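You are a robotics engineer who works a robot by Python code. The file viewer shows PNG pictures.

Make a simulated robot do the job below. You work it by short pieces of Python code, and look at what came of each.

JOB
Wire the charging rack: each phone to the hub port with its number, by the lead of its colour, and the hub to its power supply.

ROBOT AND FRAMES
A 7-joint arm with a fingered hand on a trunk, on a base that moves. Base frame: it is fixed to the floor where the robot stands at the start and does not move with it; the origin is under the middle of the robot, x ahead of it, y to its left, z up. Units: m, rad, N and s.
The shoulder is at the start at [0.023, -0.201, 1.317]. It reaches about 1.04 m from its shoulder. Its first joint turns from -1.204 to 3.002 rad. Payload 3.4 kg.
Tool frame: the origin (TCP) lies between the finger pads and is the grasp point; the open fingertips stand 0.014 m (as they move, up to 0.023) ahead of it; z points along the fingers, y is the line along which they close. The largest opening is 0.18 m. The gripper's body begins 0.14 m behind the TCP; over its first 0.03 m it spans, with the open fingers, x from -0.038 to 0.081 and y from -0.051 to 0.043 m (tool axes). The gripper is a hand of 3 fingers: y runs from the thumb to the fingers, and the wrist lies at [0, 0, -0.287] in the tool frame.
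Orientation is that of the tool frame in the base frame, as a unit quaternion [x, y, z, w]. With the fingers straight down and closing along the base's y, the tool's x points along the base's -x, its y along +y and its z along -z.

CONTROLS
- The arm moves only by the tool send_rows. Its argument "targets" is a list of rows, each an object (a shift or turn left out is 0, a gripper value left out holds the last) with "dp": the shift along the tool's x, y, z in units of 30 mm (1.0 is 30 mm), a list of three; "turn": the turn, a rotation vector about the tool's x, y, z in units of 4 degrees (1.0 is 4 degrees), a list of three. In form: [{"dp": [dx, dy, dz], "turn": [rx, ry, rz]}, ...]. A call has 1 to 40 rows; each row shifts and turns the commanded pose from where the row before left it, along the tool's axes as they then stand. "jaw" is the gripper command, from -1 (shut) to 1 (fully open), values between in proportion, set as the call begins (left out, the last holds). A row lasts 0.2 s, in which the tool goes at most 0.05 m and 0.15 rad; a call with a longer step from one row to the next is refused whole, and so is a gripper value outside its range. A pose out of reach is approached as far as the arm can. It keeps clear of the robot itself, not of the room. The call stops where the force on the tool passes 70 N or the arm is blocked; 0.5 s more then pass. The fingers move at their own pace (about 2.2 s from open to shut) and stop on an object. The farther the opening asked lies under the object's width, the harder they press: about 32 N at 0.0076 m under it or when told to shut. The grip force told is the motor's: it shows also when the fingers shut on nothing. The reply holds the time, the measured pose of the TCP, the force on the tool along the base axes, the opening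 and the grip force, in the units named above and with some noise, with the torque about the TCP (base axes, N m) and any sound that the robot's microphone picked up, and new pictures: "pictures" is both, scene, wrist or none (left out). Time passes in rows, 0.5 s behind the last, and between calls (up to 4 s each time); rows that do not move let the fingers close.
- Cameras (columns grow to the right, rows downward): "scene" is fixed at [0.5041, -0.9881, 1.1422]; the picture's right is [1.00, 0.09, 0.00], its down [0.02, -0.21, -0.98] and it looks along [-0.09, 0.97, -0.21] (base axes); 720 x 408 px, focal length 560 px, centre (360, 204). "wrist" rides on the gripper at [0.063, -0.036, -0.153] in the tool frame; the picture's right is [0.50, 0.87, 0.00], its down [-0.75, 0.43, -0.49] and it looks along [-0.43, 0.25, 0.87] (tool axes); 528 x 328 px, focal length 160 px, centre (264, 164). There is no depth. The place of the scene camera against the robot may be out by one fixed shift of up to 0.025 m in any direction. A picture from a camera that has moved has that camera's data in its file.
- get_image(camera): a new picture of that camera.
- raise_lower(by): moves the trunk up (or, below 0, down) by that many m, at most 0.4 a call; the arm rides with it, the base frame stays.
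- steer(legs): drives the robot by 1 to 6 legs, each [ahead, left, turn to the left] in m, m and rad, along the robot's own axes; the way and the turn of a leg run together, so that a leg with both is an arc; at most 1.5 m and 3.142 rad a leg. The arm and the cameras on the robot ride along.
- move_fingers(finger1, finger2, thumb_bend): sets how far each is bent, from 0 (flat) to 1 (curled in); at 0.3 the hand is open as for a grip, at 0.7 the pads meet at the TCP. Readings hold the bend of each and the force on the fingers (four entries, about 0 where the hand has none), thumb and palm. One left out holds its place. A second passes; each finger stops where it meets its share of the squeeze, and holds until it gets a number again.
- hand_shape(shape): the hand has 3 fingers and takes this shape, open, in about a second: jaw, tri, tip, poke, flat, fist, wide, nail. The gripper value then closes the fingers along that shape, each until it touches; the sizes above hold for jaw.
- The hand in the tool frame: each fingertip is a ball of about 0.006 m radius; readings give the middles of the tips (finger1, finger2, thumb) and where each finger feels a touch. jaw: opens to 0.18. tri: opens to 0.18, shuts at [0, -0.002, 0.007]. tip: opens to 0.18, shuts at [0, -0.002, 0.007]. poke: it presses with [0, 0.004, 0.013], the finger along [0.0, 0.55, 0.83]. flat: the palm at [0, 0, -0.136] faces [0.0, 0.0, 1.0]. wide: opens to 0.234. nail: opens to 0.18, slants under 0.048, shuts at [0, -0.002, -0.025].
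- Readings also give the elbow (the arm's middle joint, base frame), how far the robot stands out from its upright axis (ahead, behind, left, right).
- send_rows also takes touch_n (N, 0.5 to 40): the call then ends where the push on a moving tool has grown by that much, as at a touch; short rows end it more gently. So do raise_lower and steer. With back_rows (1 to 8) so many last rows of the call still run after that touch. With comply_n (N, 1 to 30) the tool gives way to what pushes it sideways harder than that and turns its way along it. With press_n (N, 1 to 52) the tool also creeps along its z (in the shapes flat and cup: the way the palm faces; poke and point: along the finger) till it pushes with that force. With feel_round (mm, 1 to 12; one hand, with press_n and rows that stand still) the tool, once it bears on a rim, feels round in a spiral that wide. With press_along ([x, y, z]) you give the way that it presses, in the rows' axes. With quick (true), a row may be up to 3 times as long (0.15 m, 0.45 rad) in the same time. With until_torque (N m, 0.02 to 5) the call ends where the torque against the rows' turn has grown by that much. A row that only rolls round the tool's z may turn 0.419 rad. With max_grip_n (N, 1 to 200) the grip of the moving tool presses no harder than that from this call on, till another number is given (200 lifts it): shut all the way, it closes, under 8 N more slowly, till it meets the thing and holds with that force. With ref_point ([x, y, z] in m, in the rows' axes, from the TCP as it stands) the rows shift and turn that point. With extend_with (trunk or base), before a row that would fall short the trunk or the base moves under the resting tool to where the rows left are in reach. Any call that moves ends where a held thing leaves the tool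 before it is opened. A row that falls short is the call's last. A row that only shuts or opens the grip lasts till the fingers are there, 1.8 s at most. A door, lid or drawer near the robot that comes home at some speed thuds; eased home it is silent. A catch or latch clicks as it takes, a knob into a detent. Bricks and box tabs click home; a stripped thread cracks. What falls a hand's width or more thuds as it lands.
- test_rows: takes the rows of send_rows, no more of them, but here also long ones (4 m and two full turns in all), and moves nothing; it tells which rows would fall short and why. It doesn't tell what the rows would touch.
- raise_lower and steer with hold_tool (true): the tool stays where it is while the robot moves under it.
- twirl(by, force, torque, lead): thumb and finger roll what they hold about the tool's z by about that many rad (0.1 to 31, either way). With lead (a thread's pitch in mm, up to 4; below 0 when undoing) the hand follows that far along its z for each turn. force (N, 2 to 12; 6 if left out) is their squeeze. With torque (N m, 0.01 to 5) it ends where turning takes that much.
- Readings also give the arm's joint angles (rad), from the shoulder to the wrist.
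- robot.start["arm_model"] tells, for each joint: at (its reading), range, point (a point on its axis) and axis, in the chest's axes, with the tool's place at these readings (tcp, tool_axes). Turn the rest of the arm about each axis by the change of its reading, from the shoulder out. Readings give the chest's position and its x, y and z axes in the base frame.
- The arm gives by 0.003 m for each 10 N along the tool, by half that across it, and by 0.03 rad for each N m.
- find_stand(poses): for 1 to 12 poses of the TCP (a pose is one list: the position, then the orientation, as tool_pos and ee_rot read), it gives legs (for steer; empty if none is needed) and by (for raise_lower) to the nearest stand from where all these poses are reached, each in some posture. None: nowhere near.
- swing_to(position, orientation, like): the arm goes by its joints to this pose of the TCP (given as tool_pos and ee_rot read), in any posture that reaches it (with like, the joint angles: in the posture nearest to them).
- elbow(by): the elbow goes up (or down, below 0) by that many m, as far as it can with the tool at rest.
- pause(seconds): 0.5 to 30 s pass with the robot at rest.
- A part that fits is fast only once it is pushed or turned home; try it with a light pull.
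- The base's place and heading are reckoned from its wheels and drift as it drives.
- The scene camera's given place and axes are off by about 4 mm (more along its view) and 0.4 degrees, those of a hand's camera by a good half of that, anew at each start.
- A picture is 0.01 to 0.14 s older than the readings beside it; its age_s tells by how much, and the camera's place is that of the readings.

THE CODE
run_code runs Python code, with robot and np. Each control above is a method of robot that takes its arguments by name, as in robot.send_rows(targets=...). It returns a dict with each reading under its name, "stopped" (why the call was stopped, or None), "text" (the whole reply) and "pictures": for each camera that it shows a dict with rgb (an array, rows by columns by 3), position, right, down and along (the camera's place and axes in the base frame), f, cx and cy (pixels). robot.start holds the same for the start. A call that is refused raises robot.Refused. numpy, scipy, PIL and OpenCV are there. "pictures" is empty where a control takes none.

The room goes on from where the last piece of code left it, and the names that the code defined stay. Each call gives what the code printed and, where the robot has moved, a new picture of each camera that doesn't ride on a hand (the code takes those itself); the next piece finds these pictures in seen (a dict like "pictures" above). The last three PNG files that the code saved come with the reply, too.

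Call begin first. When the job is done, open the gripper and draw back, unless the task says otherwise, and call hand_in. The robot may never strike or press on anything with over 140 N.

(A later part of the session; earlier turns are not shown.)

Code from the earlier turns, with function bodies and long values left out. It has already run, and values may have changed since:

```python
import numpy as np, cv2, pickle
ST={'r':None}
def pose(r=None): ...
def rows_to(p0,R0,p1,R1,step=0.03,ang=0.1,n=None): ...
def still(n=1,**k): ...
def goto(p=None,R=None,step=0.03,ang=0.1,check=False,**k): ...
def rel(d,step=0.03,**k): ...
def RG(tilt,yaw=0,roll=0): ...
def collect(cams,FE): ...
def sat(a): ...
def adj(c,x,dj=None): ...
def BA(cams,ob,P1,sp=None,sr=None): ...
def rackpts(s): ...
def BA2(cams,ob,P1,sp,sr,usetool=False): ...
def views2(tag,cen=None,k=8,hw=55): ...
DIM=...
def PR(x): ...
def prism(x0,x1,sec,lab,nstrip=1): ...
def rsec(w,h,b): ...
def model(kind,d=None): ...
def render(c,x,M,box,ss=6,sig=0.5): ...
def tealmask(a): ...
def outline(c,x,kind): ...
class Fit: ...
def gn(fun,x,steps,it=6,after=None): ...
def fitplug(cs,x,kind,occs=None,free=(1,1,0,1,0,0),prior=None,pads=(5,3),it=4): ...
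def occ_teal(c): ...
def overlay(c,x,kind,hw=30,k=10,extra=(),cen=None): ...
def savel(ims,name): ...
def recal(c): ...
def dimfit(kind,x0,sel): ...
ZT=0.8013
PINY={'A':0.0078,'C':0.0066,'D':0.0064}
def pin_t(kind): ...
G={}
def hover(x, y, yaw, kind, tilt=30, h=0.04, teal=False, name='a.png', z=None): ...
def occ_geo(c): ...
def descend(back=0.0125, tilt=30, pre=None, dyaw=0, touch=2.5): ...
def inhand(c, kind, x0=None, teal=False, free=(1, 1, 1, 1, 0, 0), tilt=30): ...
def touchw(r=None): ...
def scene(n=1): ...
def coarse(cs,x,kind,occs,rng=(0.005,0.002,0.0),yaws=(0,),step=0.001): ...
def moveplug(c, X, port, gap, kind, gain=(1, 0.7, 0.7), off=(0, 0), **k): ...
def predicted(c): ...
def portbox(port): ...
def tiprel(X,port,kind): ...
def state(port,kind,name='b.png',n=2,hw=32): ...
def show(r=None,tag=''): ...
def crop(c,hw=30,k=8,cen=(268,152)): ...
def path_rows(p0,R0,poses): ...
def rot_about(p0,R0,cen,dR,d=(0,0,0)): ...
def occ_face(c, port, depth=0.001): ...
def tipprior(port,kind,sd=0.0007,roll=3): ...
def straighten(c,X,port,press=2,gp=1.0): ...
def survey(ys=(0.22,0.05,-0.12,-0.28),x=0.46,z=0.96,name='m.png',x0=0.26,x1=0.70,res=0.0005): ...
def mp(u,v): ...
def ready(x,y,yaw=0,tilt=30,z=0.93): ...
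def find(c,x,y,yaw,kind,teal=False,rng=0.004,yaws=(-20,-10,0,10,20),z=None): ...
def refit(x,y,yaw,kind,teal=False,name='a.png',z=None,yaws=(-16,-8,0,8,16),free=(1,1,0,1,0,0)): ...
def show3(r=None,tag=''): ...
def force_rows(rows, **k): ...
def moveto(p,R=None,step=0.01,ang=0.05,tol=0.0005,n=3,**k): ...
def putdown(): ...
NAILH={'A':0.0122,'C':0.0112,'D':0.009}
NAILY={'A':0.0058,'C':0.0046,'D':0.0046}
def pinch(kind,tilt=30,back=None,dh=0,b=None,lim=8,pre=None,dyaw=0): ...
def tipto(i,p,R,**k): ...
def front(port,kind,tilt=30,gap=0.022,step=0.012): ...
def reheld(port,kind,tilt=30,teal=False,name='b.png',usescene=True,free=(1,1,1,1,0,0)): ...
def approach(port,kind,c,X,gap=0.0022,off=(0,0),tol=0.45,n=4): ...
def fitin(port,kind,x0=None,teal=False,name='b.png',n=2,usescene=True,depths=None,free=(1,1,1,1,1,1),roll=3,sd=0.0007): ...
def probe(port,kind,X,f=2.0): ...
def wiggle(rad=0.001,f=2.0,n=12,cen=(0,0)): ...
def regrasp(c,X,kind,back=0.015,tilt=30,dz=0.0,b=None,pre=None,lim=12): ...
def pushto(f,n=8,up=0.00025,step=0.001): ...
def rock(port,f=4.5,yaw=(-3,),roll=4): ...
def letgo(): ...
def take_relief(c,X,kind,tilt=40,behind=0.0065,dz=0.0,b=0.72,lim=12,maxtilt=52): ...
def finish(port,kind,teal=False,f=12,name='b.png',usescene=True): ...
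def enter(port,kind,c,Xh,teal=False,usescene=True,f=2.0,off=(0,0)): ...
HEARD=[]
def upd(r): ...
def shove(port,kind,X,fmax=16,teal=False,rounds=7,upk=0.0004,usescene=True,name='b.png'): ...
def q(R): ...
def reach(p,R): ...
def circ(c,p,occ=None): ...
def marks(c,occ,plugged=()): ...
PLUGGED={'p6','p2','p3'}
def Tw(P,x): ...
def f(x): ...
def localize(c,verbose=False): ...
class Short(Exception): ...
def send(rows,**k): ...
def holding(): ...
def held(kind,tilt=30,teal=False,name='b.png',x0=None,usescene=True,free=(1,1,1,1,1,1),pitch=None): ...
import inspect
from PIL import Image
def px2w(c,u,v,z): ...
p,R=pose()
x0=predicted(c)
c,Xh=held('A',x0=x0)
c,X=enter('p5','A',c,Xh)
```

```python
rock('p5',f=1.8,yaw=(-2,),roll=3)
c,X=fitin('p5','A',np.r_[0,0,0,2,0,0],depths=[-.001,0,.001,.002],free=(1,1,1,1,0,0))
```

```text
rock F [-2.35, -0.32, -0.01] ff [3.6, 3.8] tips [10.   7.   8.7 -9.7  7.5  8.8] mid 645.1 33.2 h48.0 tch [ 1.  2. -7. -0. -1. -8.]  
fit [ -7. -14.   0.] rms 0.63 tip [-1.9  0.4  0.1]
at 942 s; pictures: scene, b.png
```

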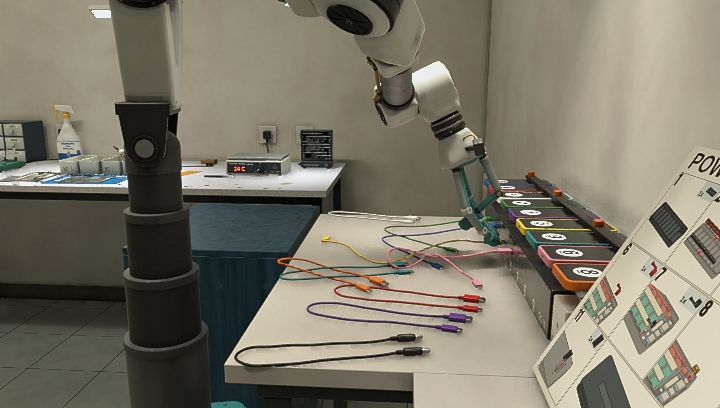

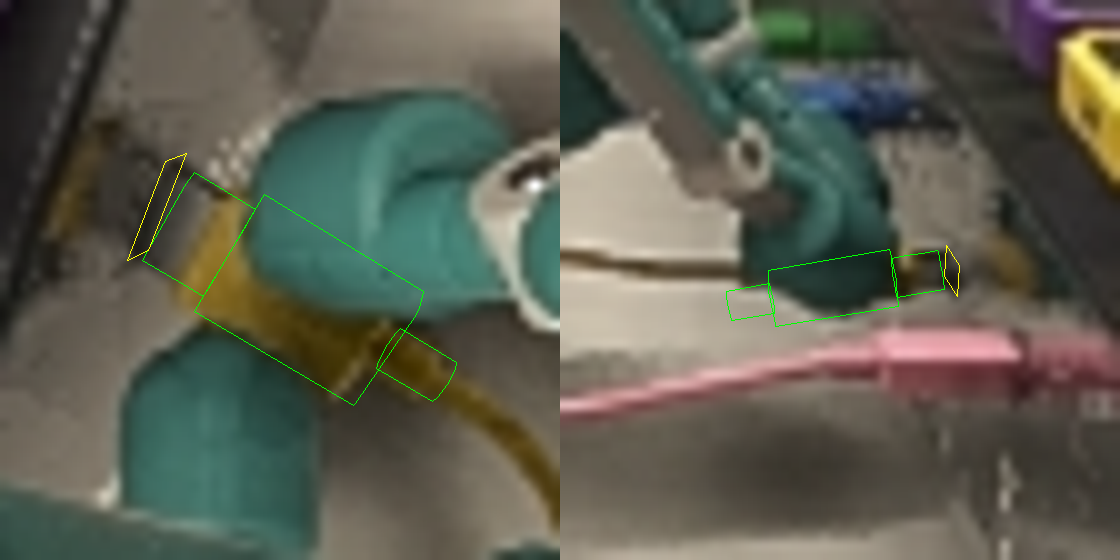

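```python
letgo()
c,X=fitin('p5','A',np.r_[0,0,0,0,-12,0],depths=[0,.001,.002])
```

```text
fit [ 13.2 -28.2  -2. ] rms 0.71 tip [ 0.6 -0.   0.1]
at 947 s; pictures: scene, b.png
```

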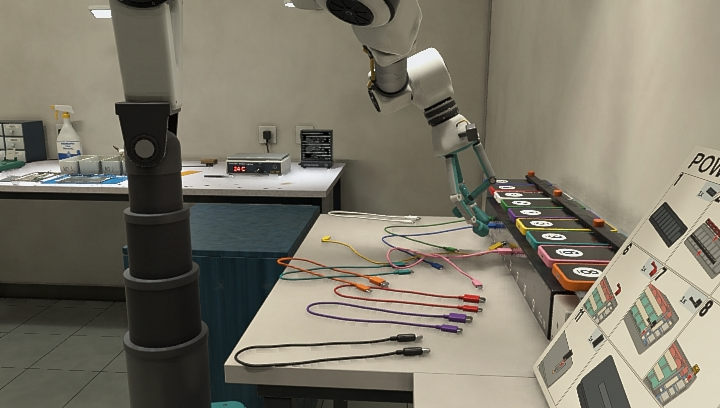

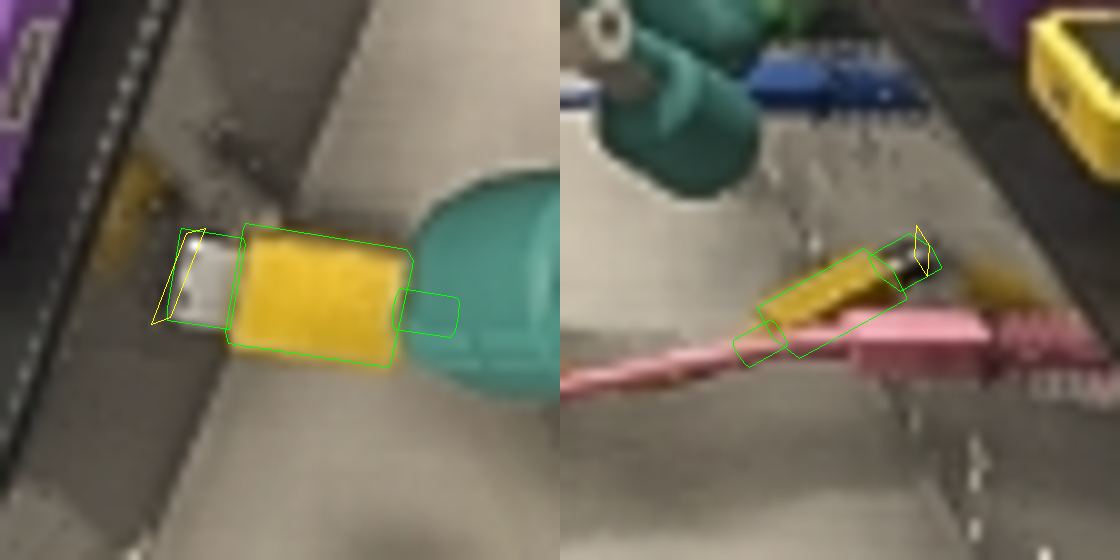

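```python
take_relief(c,X,'A',dz=-0.001,maxtilt=57)
c,X=fitin('p5','A',X)
```

```text
relief F [-1.42, -0.28, 2.9] ff [6.1, 5.3] tips [ 6.9  4.3  6.4 -7.   4.4  4.7] mid 628.8 26.0 h23.5 tch [ 4.  3. -1.  3. -3. -1.]  
fit [ 13.5 -27.   -0.8] rms 0.79 tip [ 0.8  1.9 -0.4]
at 956 s; pictures: scene, b.png
```

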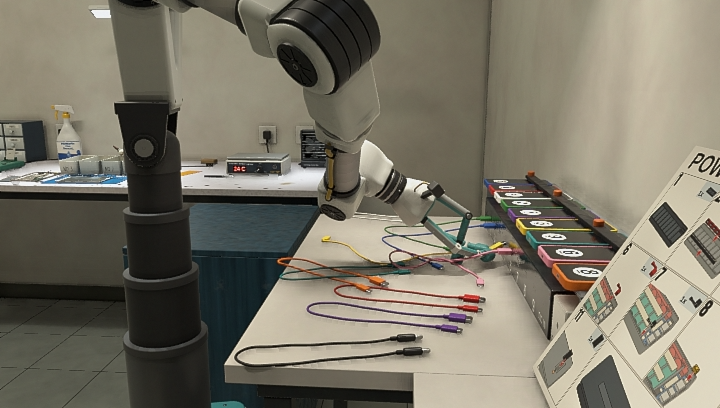

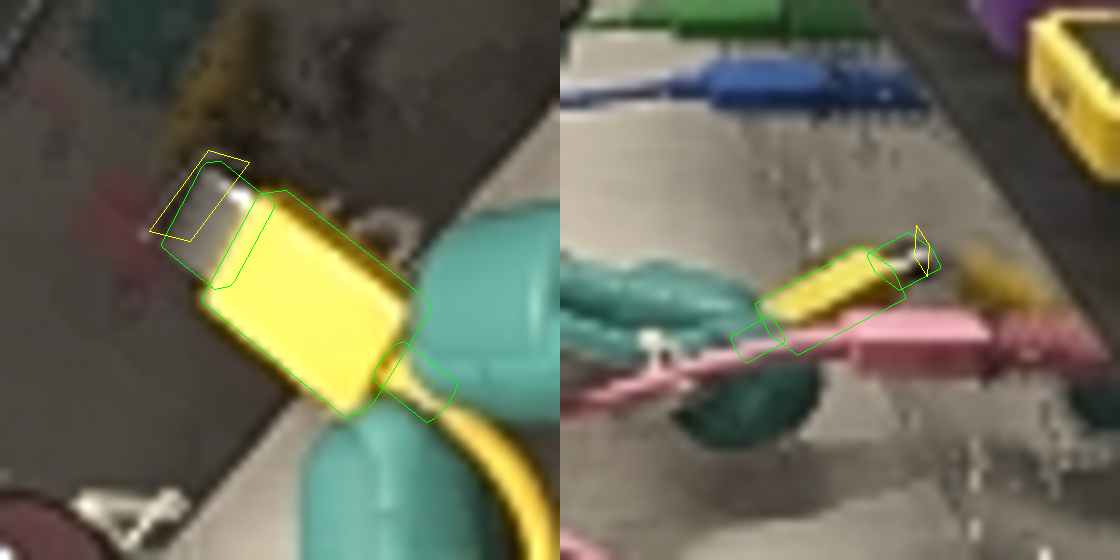

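```python
straighten(c,X,'p5',press=2.5)
c,X=fitin('p5','A',None,depths=[0,.001,.002])
```

```text
straight F [-0.59, -0.43, -0.25] ff [4.4, 4.6] tips [ 7.2  2.   5.  -6.6  2.2  5.8] mid 626.9 32.1 h40.9 tch [ 1.  3. -2.  2. -2. -1.]  
fit [ 1.7 -2.  -1.2] rms 0.64 tip [0.3 0.7 0. ]
at 961 s; pictures: scene, b.png
```

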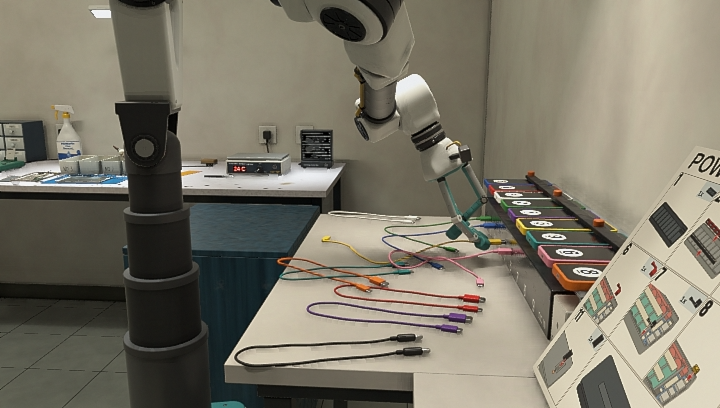

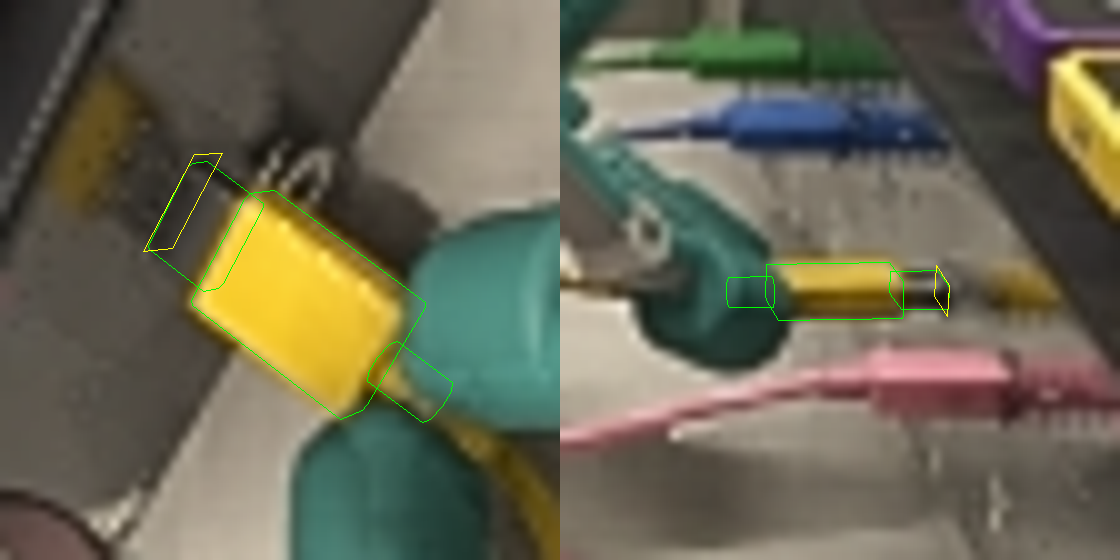

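```python
c,X=shove('p5','A',X,rounds=6);print(G['snap'],HEARD[-3:])
```

```text
r0 F [-3.96, -0.37, -0.78] ff [6.1, 5.5] tips [ 7.1  3.5  6.  -7.   3.1  5.3] mid 628.0 32.9 h40.9 tch [ 4.  3. -2.  3. -1. -2.]  
fit [0.3 0.2 0.6] rms 0.60 tip [1.6 0.3 0.1]
r1 F [-4.78, 0.23, -0.45] ff [4.9, 5.8] tips [ 7.7  4.4  6.9 -7.4  4.2  6.7] mid 630.5 32.5 h41.1 tch [ 2.  3. -1.  2. -2. -2.]  
fit [ 0.2 -0.1  2.1] rms 0.58 tip [ 2.7  0.2 -0.1]
r2 F [-7.74, -0.26, -0.15] ff [6.2, 6.8] tips [ 6.7  6.3  6.2 -7.3  4.6  6.5] mid 630.8 34.6 h41.4 tch [ 3.  2. -2.  2. -3. -2.]  
fit [-2.   0.6  2.2] rms 0.61 tip [3.6 0.  0. ]
r3 F [-9.16, -0.43, 0.1] ff [6.3, 6.7] tips [ 6.1  7.8  5.6 -8.3  7.2  6. ] mid 631.5 33.3 h41.4 tch [ 3.  1. -2.  3. -3. -1.]  
fit [-0.5  0.7  2.6] rms 0.60 tip [ 4.3  0.1 -0.4]
   >> heard: snap
r4 F [-8.35, -0.09, 0.05] ff [5.7, 6.6] tips [ 5.4  8.3  5.9 -7.4  8.6  6.5] mid 633.7 31.5 h41.8 tch [ 4.  0. -3.  4. -1. -1.]  
fit [2.3 0.4 1.9] rms 0.55 tip [ 8.8 -0.   0.1]
True ['out of reach, approached as far as the arm can: row 1 (row 1: joint 2 at its end (1 is at the shoulder); short by 0.004 m and 0.0 rad)', 'out of reach, approached as far as the arm can: row 10 (row 10: joint 3, 4 at its end (1 is at the shoulder); short by 0.011 m and 0.0 rad)', 'heard: snap']
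at 981 s; pictures: scene, b.png
```

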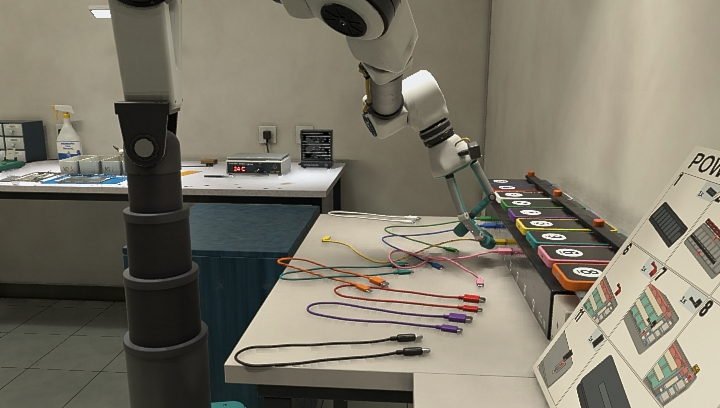

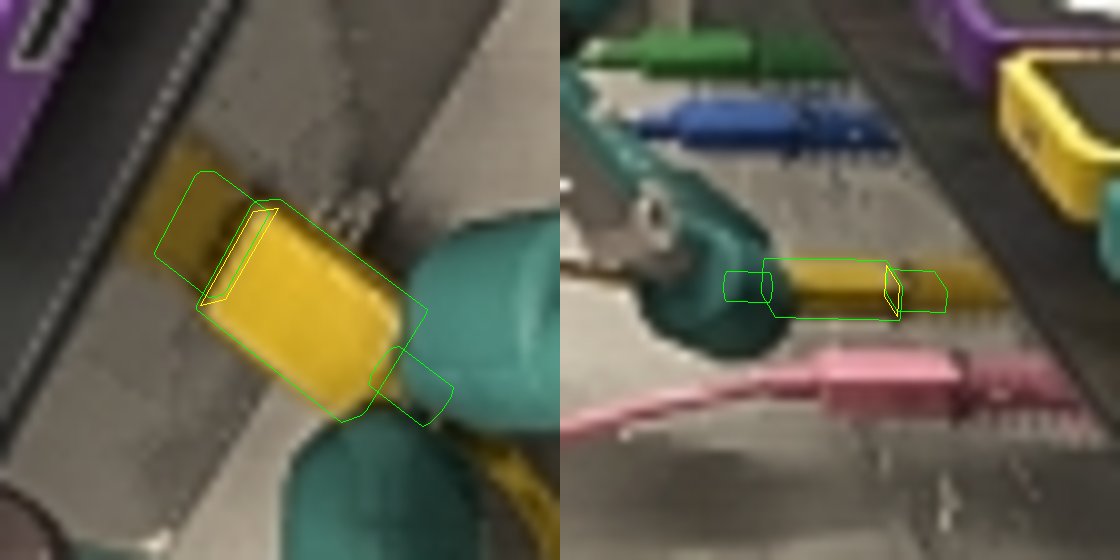

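```python
c,X=finish('p5','A',f=11);PLUGGED.add('p5')
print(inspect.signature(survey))
rel([-0.04,0,0.06],step=0.02)
survey()
```

```text
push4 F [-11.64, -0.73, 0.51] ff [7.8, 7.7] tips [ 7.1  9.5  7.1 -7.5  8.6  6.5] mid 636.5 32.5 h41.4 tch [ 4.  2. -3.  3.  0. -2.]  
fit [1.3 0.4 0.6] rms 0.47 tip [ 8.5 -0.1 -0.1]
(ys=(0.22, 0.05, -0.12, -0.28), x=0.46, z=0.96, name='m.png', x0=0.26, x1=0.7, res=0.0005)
at 1007 s; pictures: scene, b.png, m.png
```

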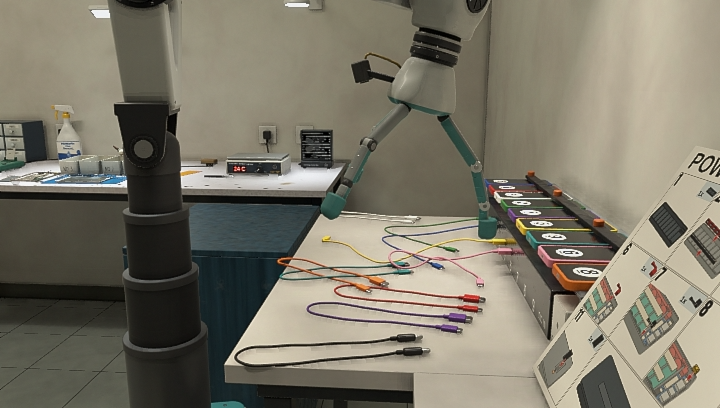

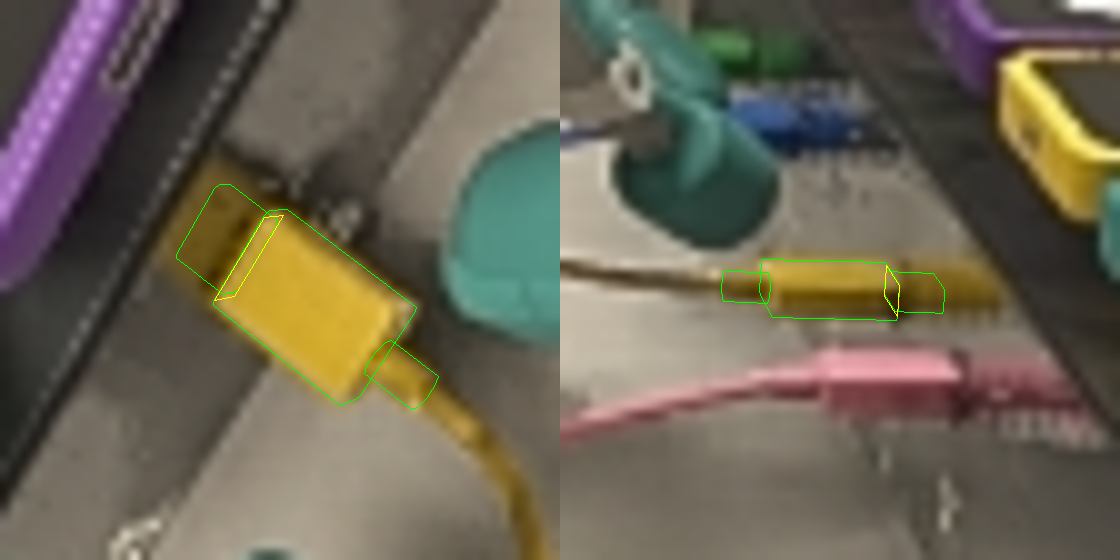

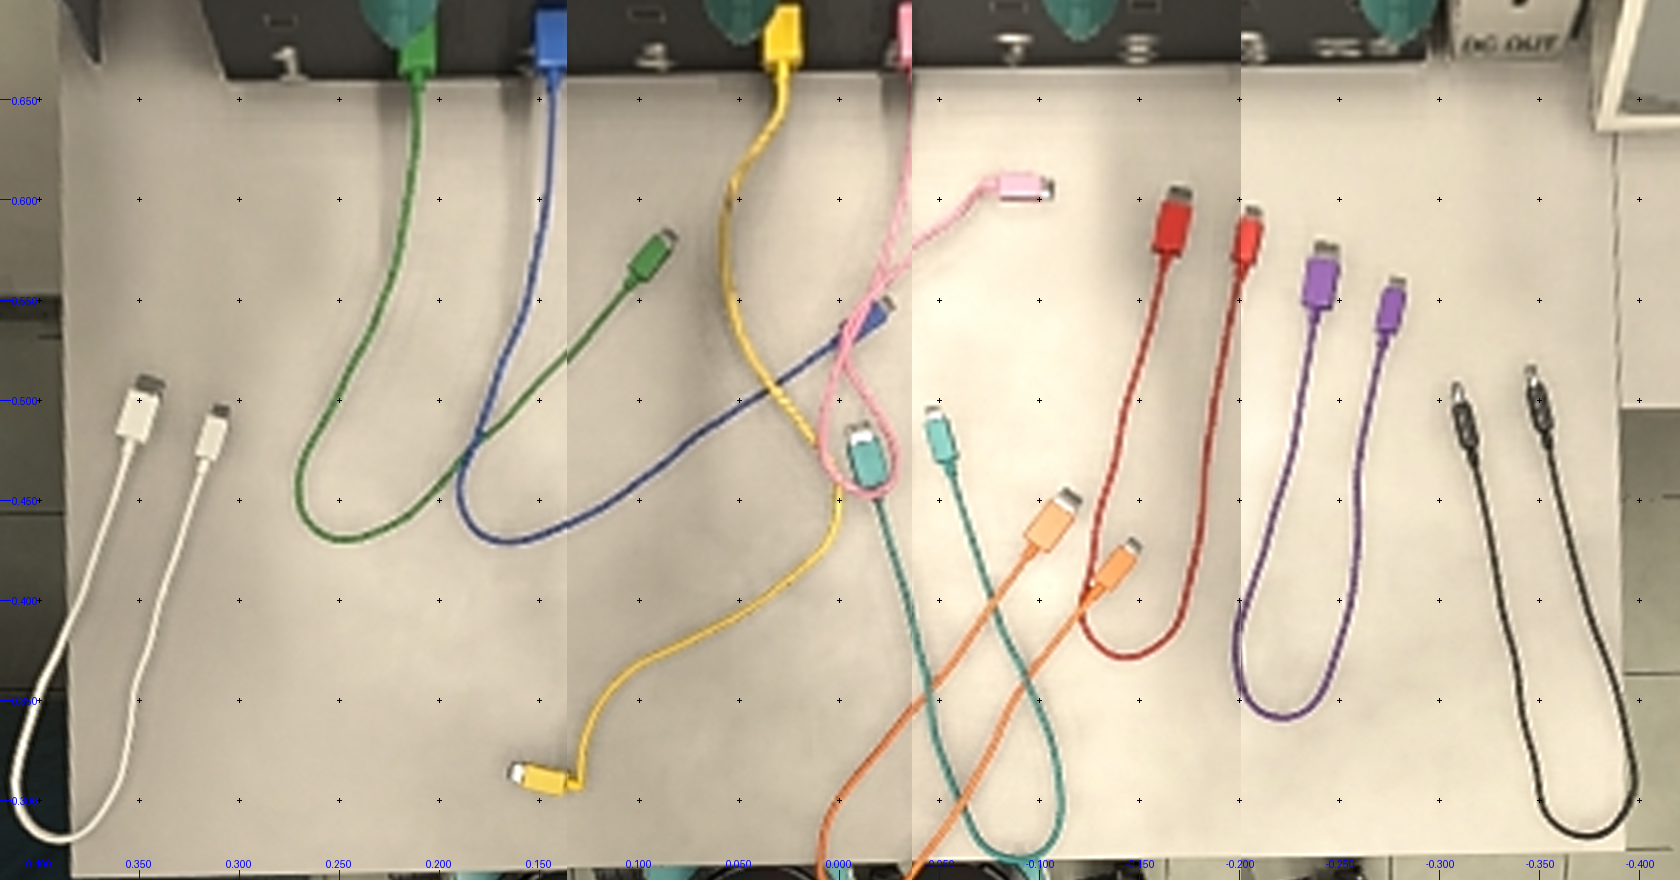

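```python
for tilt in (0,15,30):
    for P in ([0.46,0.15,0.82],[0.37,0.16,0.82]):
        print(tilt,P,reach(np.array(P),RG(tilt,0))[:150])
for yaw in (-90,-60,60,90):
    for P in ([0.43,0.12,0.82],[0.31,0.15,0.82],[0.60,-0.09,0.82]):
        print(yaw,P,reach(np.array(P),RG(30,yaw))[:150])
print(NAILY,NAILH,PINY,DIM)
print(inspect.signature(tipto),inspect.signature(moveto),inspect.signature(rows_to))
```

```text
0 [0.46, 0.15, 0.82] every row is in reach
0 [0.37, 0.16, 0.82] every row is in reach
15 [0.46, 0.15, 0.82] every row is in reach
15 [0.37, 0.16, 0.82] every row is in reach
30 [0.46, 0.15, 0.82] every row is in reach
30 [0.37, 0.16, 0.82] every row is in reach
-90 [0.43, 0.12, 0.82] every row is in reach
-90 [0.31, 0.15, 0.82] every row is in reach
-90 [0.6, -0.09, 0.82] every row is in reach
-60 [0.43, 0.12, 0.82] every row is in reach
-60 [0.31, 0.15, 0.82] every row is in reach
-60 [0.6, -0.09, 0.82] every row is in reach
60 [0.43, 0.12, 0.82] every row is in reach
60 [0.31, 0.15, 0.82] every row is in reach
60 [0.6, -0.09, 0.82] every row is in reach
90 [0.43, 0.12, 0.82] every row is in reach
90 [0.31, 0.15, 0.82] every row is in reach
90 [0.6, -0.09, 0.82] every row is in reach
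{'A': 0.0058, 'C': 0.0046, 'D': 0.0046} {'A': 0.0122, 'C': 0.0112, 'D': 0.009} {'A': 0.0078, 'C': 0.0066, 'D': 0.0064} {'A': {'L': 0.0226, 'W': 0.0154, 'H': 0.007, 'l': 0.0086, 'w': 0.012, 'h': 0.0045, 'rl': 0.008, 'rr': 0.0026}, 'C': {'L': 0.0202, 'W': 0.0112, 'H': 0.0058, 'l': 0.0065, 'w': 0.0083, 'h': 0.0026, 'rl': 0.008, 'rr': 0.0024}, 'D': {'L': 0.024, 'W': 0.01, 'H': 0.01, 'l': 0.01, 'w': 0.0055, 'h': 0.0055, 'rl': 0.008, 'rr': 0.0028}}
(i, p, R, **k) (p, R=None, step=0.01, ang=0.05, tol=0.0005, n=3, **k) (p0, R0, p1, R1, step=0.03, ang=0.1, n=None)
at 1007 s; pictures: scene
```

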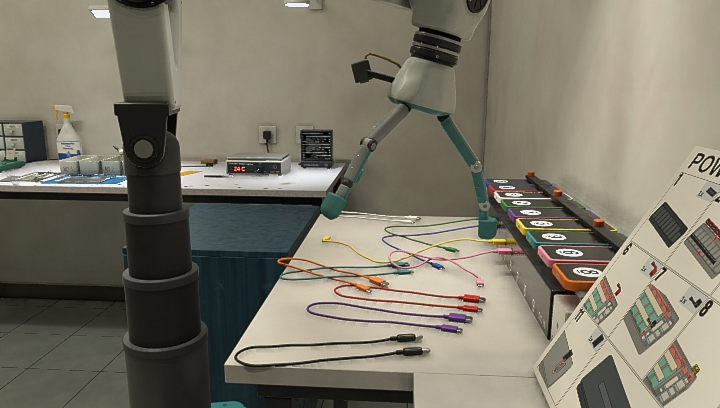

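```python
def drag(path,tilt=10,yaw=0,b=0.69,lift=0.05,gap=0.0005,start=True):
    R=RG(tilt,yaw);pin=R@np.array([0,0.003,0.007])
    if start: ready(path[0][0],path[0][1],yaw,tilt,z=0.9)
    fing(b)
    goto(np.r_[path[0],ZT+0.024]-pin,R,step=0.015);still(1)
    rel([0,0,-0.02],step=0.002,touch_n=1.5);show(wait(),'table')
    z=pose()[0][2]+gap;p=pose()[0];p[2]=z
    for q in path[1:]:
        p1=np.r_[q,0]-pin;p1[2]=z
        send(rows_to(p,R,p1,R,step=0.008)) if q is not path[1] else goto(p1,R,step=0.008)
        p=p1;show(wait(),'drag')
        if abs(ST['r']['mean force'][2])>5: print('pressing');break
    rel([0,0,lift],step=0.015)
def pic(name='a.png',n=1):
    c=look(n);Image.fromarray(np.clip(c['rgb'],0,255).astype(np.uint8)).resize((1056,656),Image.BICUBIC).save(name);return c
drag([(0.462,0.152),(0.42,0.16),(0.375,0.175)])
c=pic()
```

```text
table F [0.34, -0.1, 0.47] ff [0.4, 0.1] tips [ 6.9  4.5  6.7 -7.4  4.7  6.3] mid 460.3 152.3 h7.3 tch [-2.  1. -9. nan nan nan]  
drag F [0.61, -0.31, -0.03] ff [0.1, 0.0] tips [ 8.6  4.4  7.1 -6.9  3.9  6.7] mid 417.9 159.1 h7.3 tch [nan nan nan nan nan nan]  
drag F [0.11, 0.15, -0.18] ff [0.0, 0.0] tips [ 7.7  3.6  7.  -7.   3.8  7.5] mid 375.4 174.5 h8.0 tch [nan nan nan nan nan nan]
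at 1029 s; pictures: scene, a.png
```

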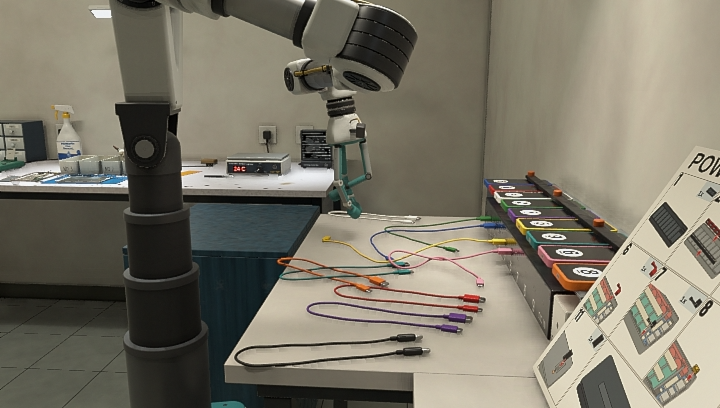

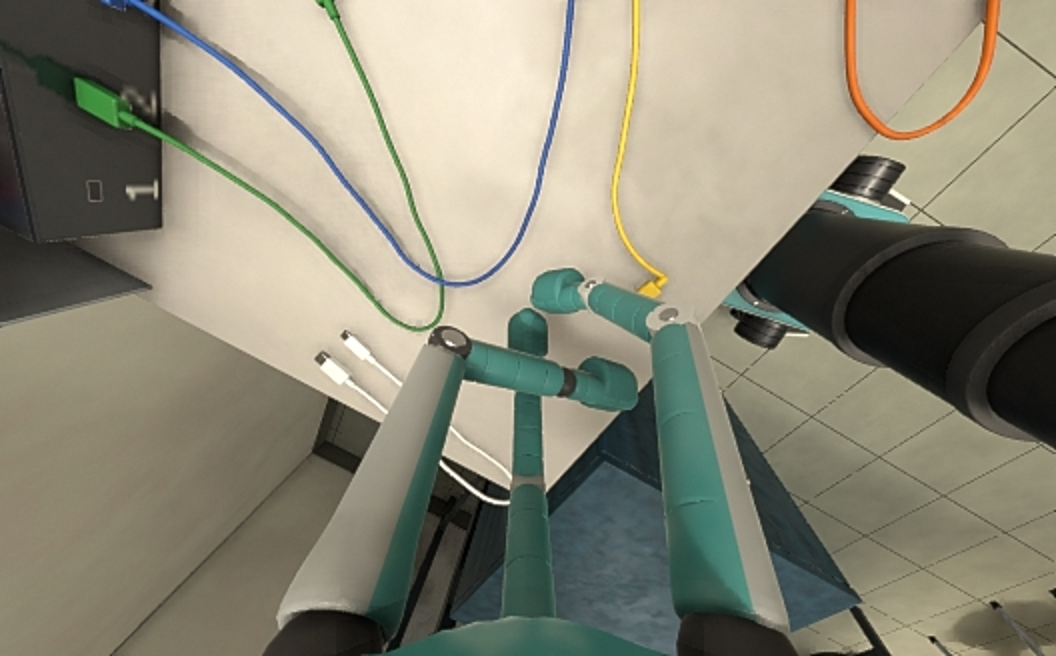

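```python
rel([0.05,0,0.03],step=0.02)
survey(ys=(0.18,0.02))
```

```text
at 1041 s; pictures: scene, m.png
```

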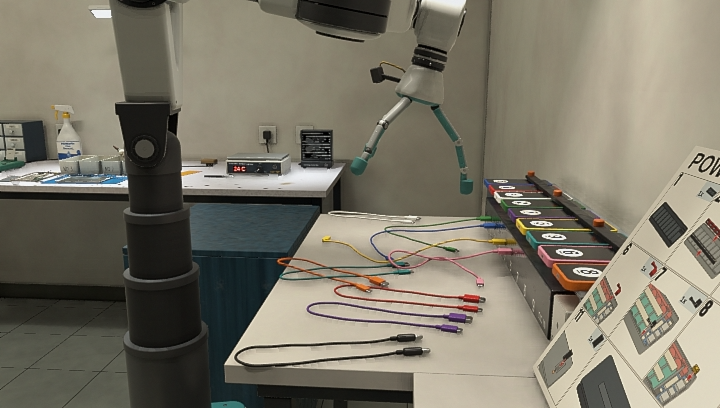

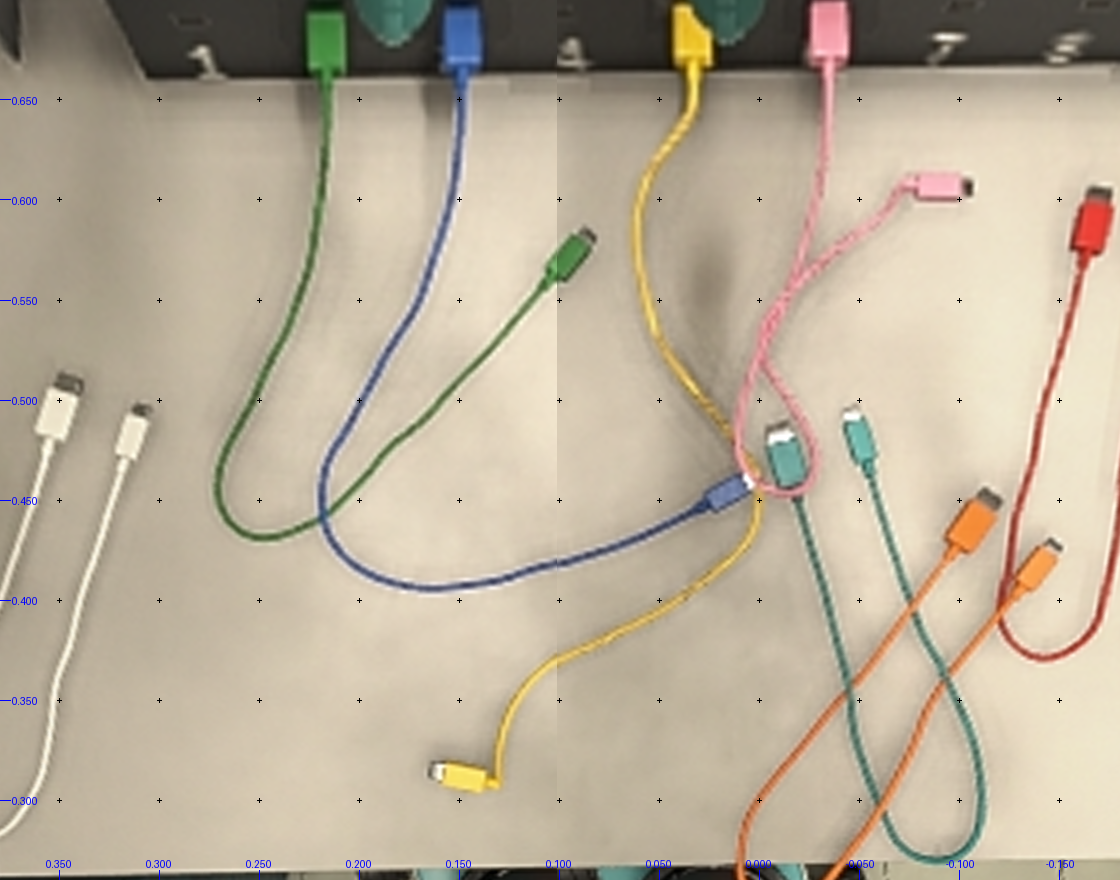

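```python
drag([(0.428,0.178),(0.40,0.20),(0.365,0.235)])
ready(0.44,0.06,-70,30,z=0.89)
c=pic()
```

```text
table F [0.07, 0.03, 0.18] ff [0.1, 0.1] tips [ 7.4  4.6  7.  -8.6  4.7  7.3] mid 426.0 179.7 h6.5 tch [nan nan nan nan nan nan]  
drag F [0.47, -0.21, 0.64] ff [0.0, 0.1] tips [ 7.4  4.6  7.  -6.9  3.9  7.3] mid 400.2 199.6 h6.9 tch [nan nan nan nan nan nan]  
drag F [-0.23, 0.01, -0.02] ff [0.0, 0.0] tips [ 7.   4.6  6.7 -6.9  3.9  7.3] mid 364.9 235.8 h7.3 tch [nan nan nan nan nan nan]
at 1067 s; pictures: scene, a.png
```

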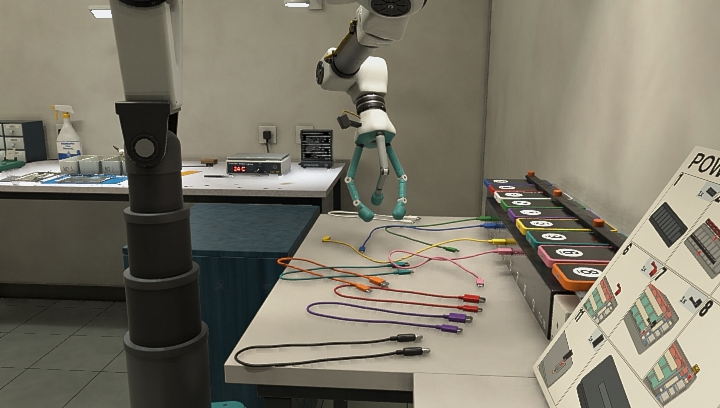

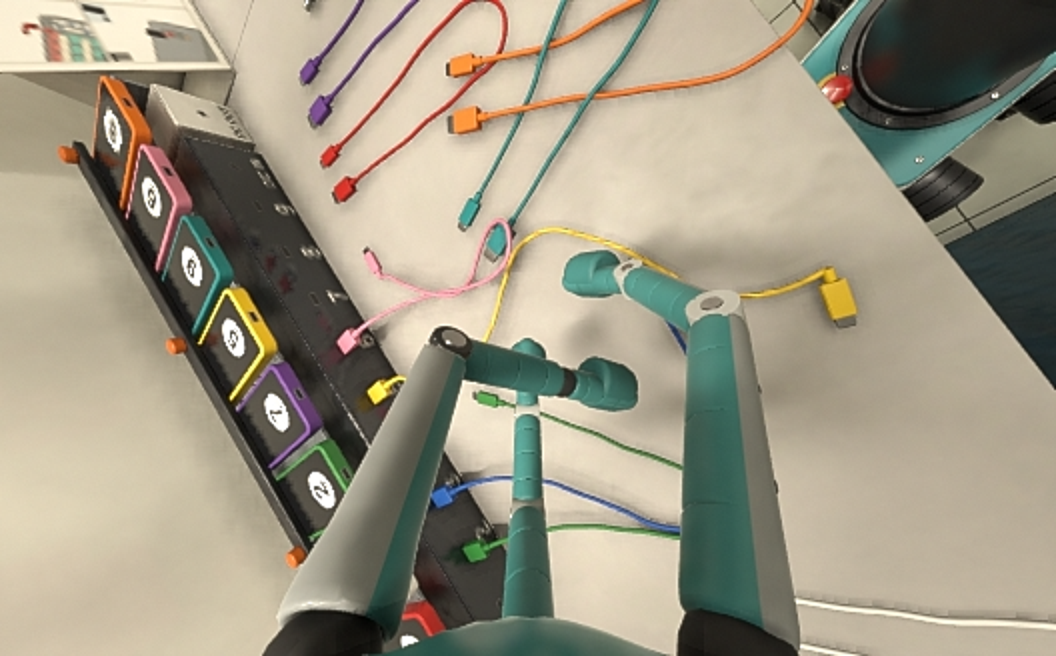

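```python
s=scene(1);P=px2w(s,362,249,ZT+0.003);print(P)
ready(P[0],P[1]+0.01,-85,30,z=0.87)
c=pic()
```

```text
[0.3944 0.0781 0.8043]
at 1069 s; pictures: scene, a.png
```

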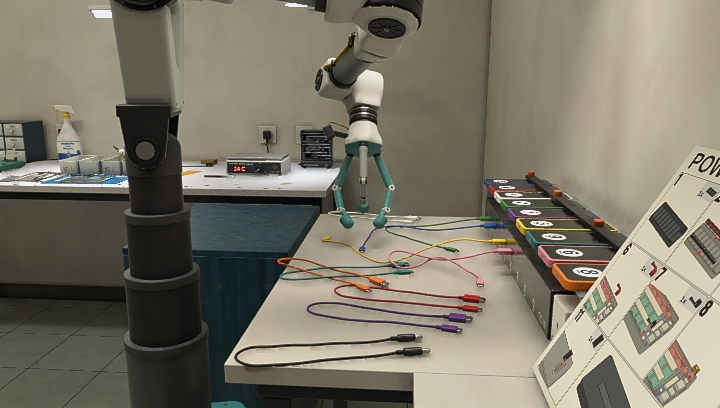

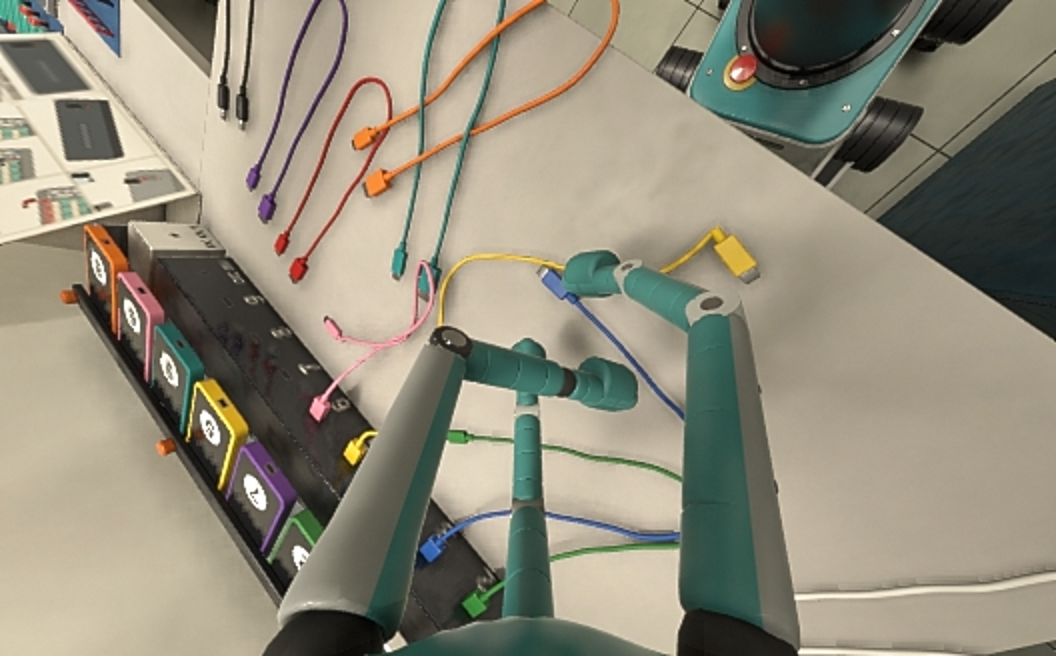

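```python
P=px2w(c,555/2,283/2,ZT+0.004);Q=px2w(c,620/2,345/2,ZT+0.002);yw=np.degrees(np.arctan2(*(P-Q)[1::-1]));print(P,yw)
X=hover(P[0],P[1],yw,'C')
c=pic('b.png')
```

```text
[0.3935 0.0779 0.8053] -91.42060827437501
plug [  0.3944   0.0693   0.8042 -90.9163   0.       0.    ] rms 0.67 mid [0.3945 0.0794 0.8042] joints [1.426, 0.201, -1.969, 1.878, 1.506, -1.689, 0.443]
at 1070 s; pictures: scene, a.png, b.png
```

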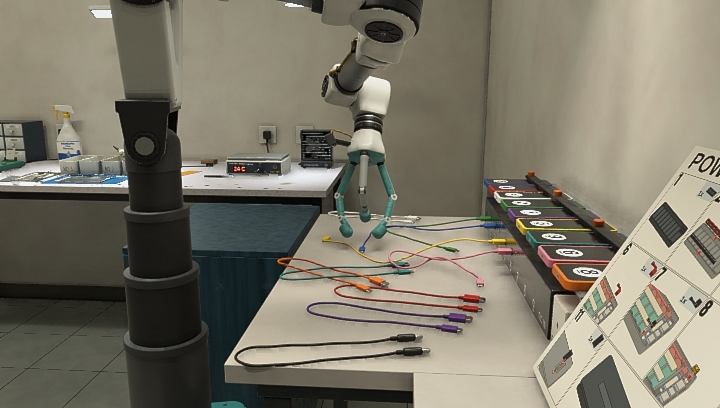

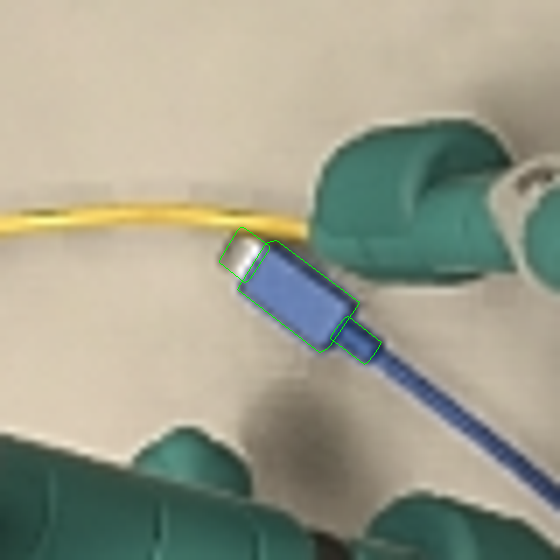

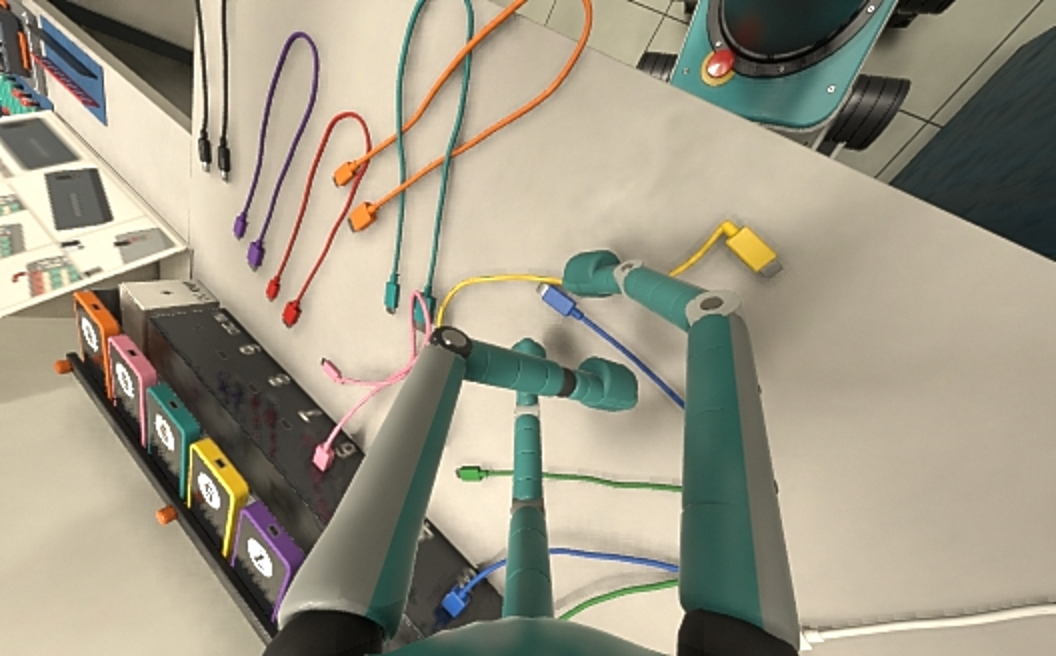

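```python
rel([0,0,0.02])
goto(np.array([0.378,0.125,0.86]),RG(10,0),step=0.02,ang=0.08)
drag([(0.379,0.122),(0.362,0.09),(0.355,0.075)],start=False,lift=0.04)
fing(0.6)
goto(np.array([0.394,0.085,0.865]),RG(30,-91),step=0.02,ang=0.08)
X=hover(0.3945,0.0794,-91,'C')
c=pic('b.png')
```

```text
table F [0.22, 0.25, 1.06] ff [0.0, 0.2] tips [ 7.7  2.6  6.3 -7.8  5.   6.9] mid 378.2 122.6 h7.6 tch [nan nan nan nan nan nan]  
drag F [-0.03, -0.33, -0.03] ff [0.0, 0.0] tips [ 7.6  3.6  6.5 -7.7  3.4  7.5] mid 361.5 90.1 h7.8 tch [nan nan nan nan nan nan]  
drag F [-0.23, 0.36, 0.3] ff [0.0, 0.1] tips [ 6.6  4.4  7.1 -7.7  3.4  7.5] mid 354.1 74.8 h6.8 tch [nan nan nan nan nan nan]  
plug [  0.3942   0.0691   0.8042 -89.8173   0.       0.    ] rms 0.44 mid [0.3942 0.0792 0.8042] joints [1.388, 0.218, -1.927, 1.878, 1.477, -1.733, 0.426]
at 1093 s; pictures: scene, a.png, b.png
```

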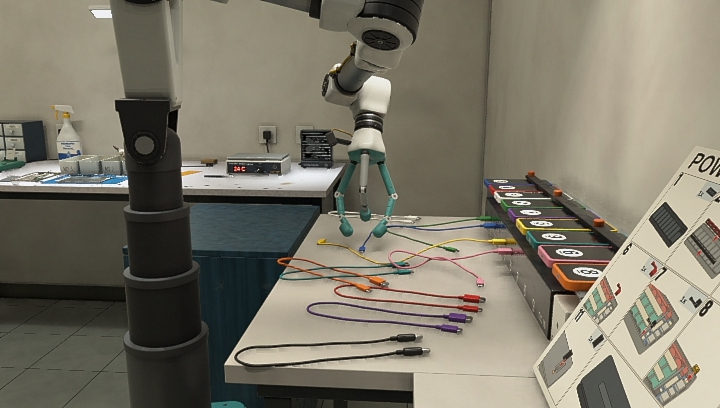

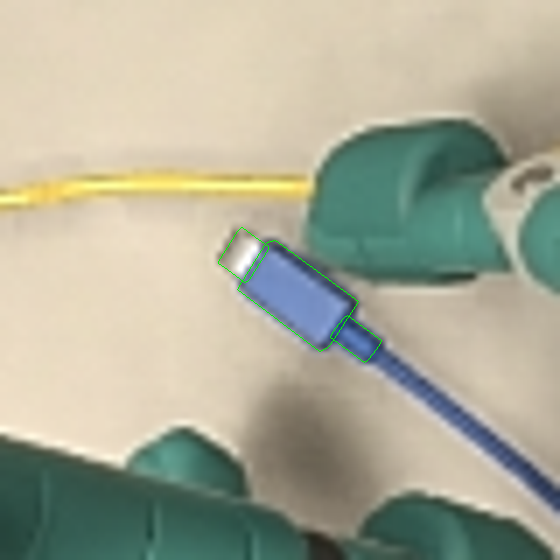

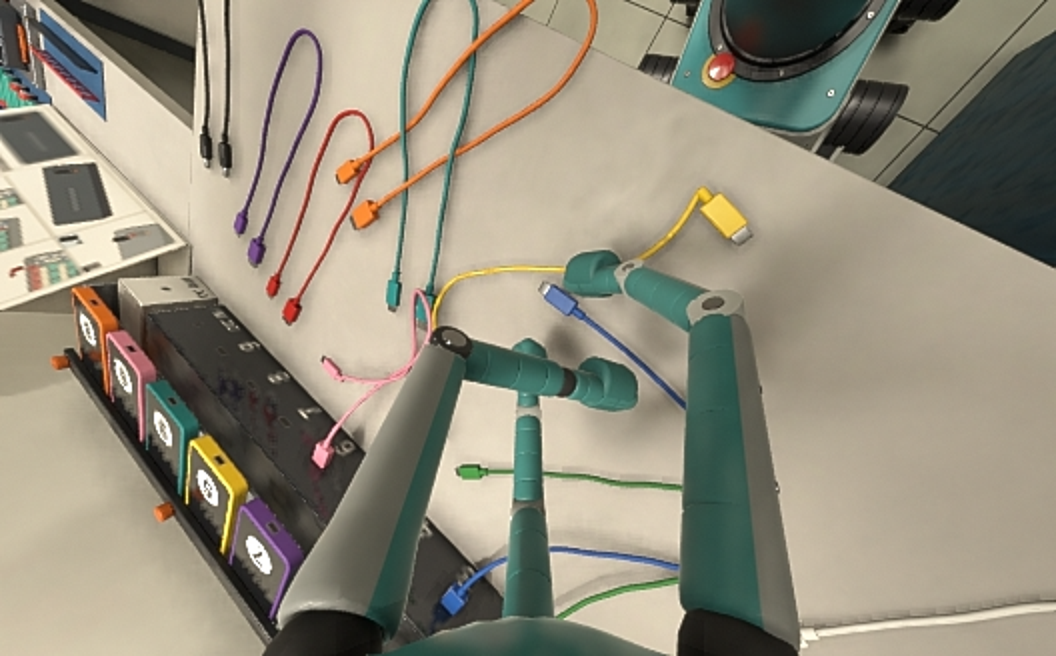

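```python
pinch('C',lim=7,back=0.011);holding()
rel([0,0,0.012],step=0.004);show(wait())
rel([0,0,0.02],step=0.008);show(wait())
c,Xh=held('C',usescene=False)
```

```text
err [-0.4  0.2 -0.5]
pre F [-0.01, -0.26, -0.89] ff [0.0, 0.0] tips [ 13.9   8.4   7.  -14.2   7.5   7.5] mid 393.2 83.6 h8.5 tch [nan nan nan nan nan nan]  
closed F [-0.21, -0.31, 1.55] ff [5.0, 4.5] tips [ 7.9  3.9  7.8 -7.9  3.2  8. ] mid 393.5 78.1 h11.5 tch [ 2. -1. -8. -2. -0. -8.]  
 F [0.05, -0.18, -0.15] ff [4.6, 4.4] tips [ 8.1  5.4  8.6 -8.2  5.1  8.2] mid 395.3 79.8 h22.2 tch [ 2. -1. -7. -3. -1. -7.]  
 F [-0.32, 0.0, -0.2] ff [4.6, 4.5] tips [ 8.1  5.4  8.6 -8.2  5.1  8.2] mid 393.1 80.2 h42.1 tch [ 2. -1. -6. -1. -1. -7.]  
held [  0.3928   0.069    0.838  -91.2765  -1.6515  -2.7334] rel ang [-1.7 -1.6 -2.5] guess [-0.3  0.   1.5] rms 0.60 pinch in plug [-10.8   0.2   6.9]
at 1103 s; pictures: scene, b.png
```

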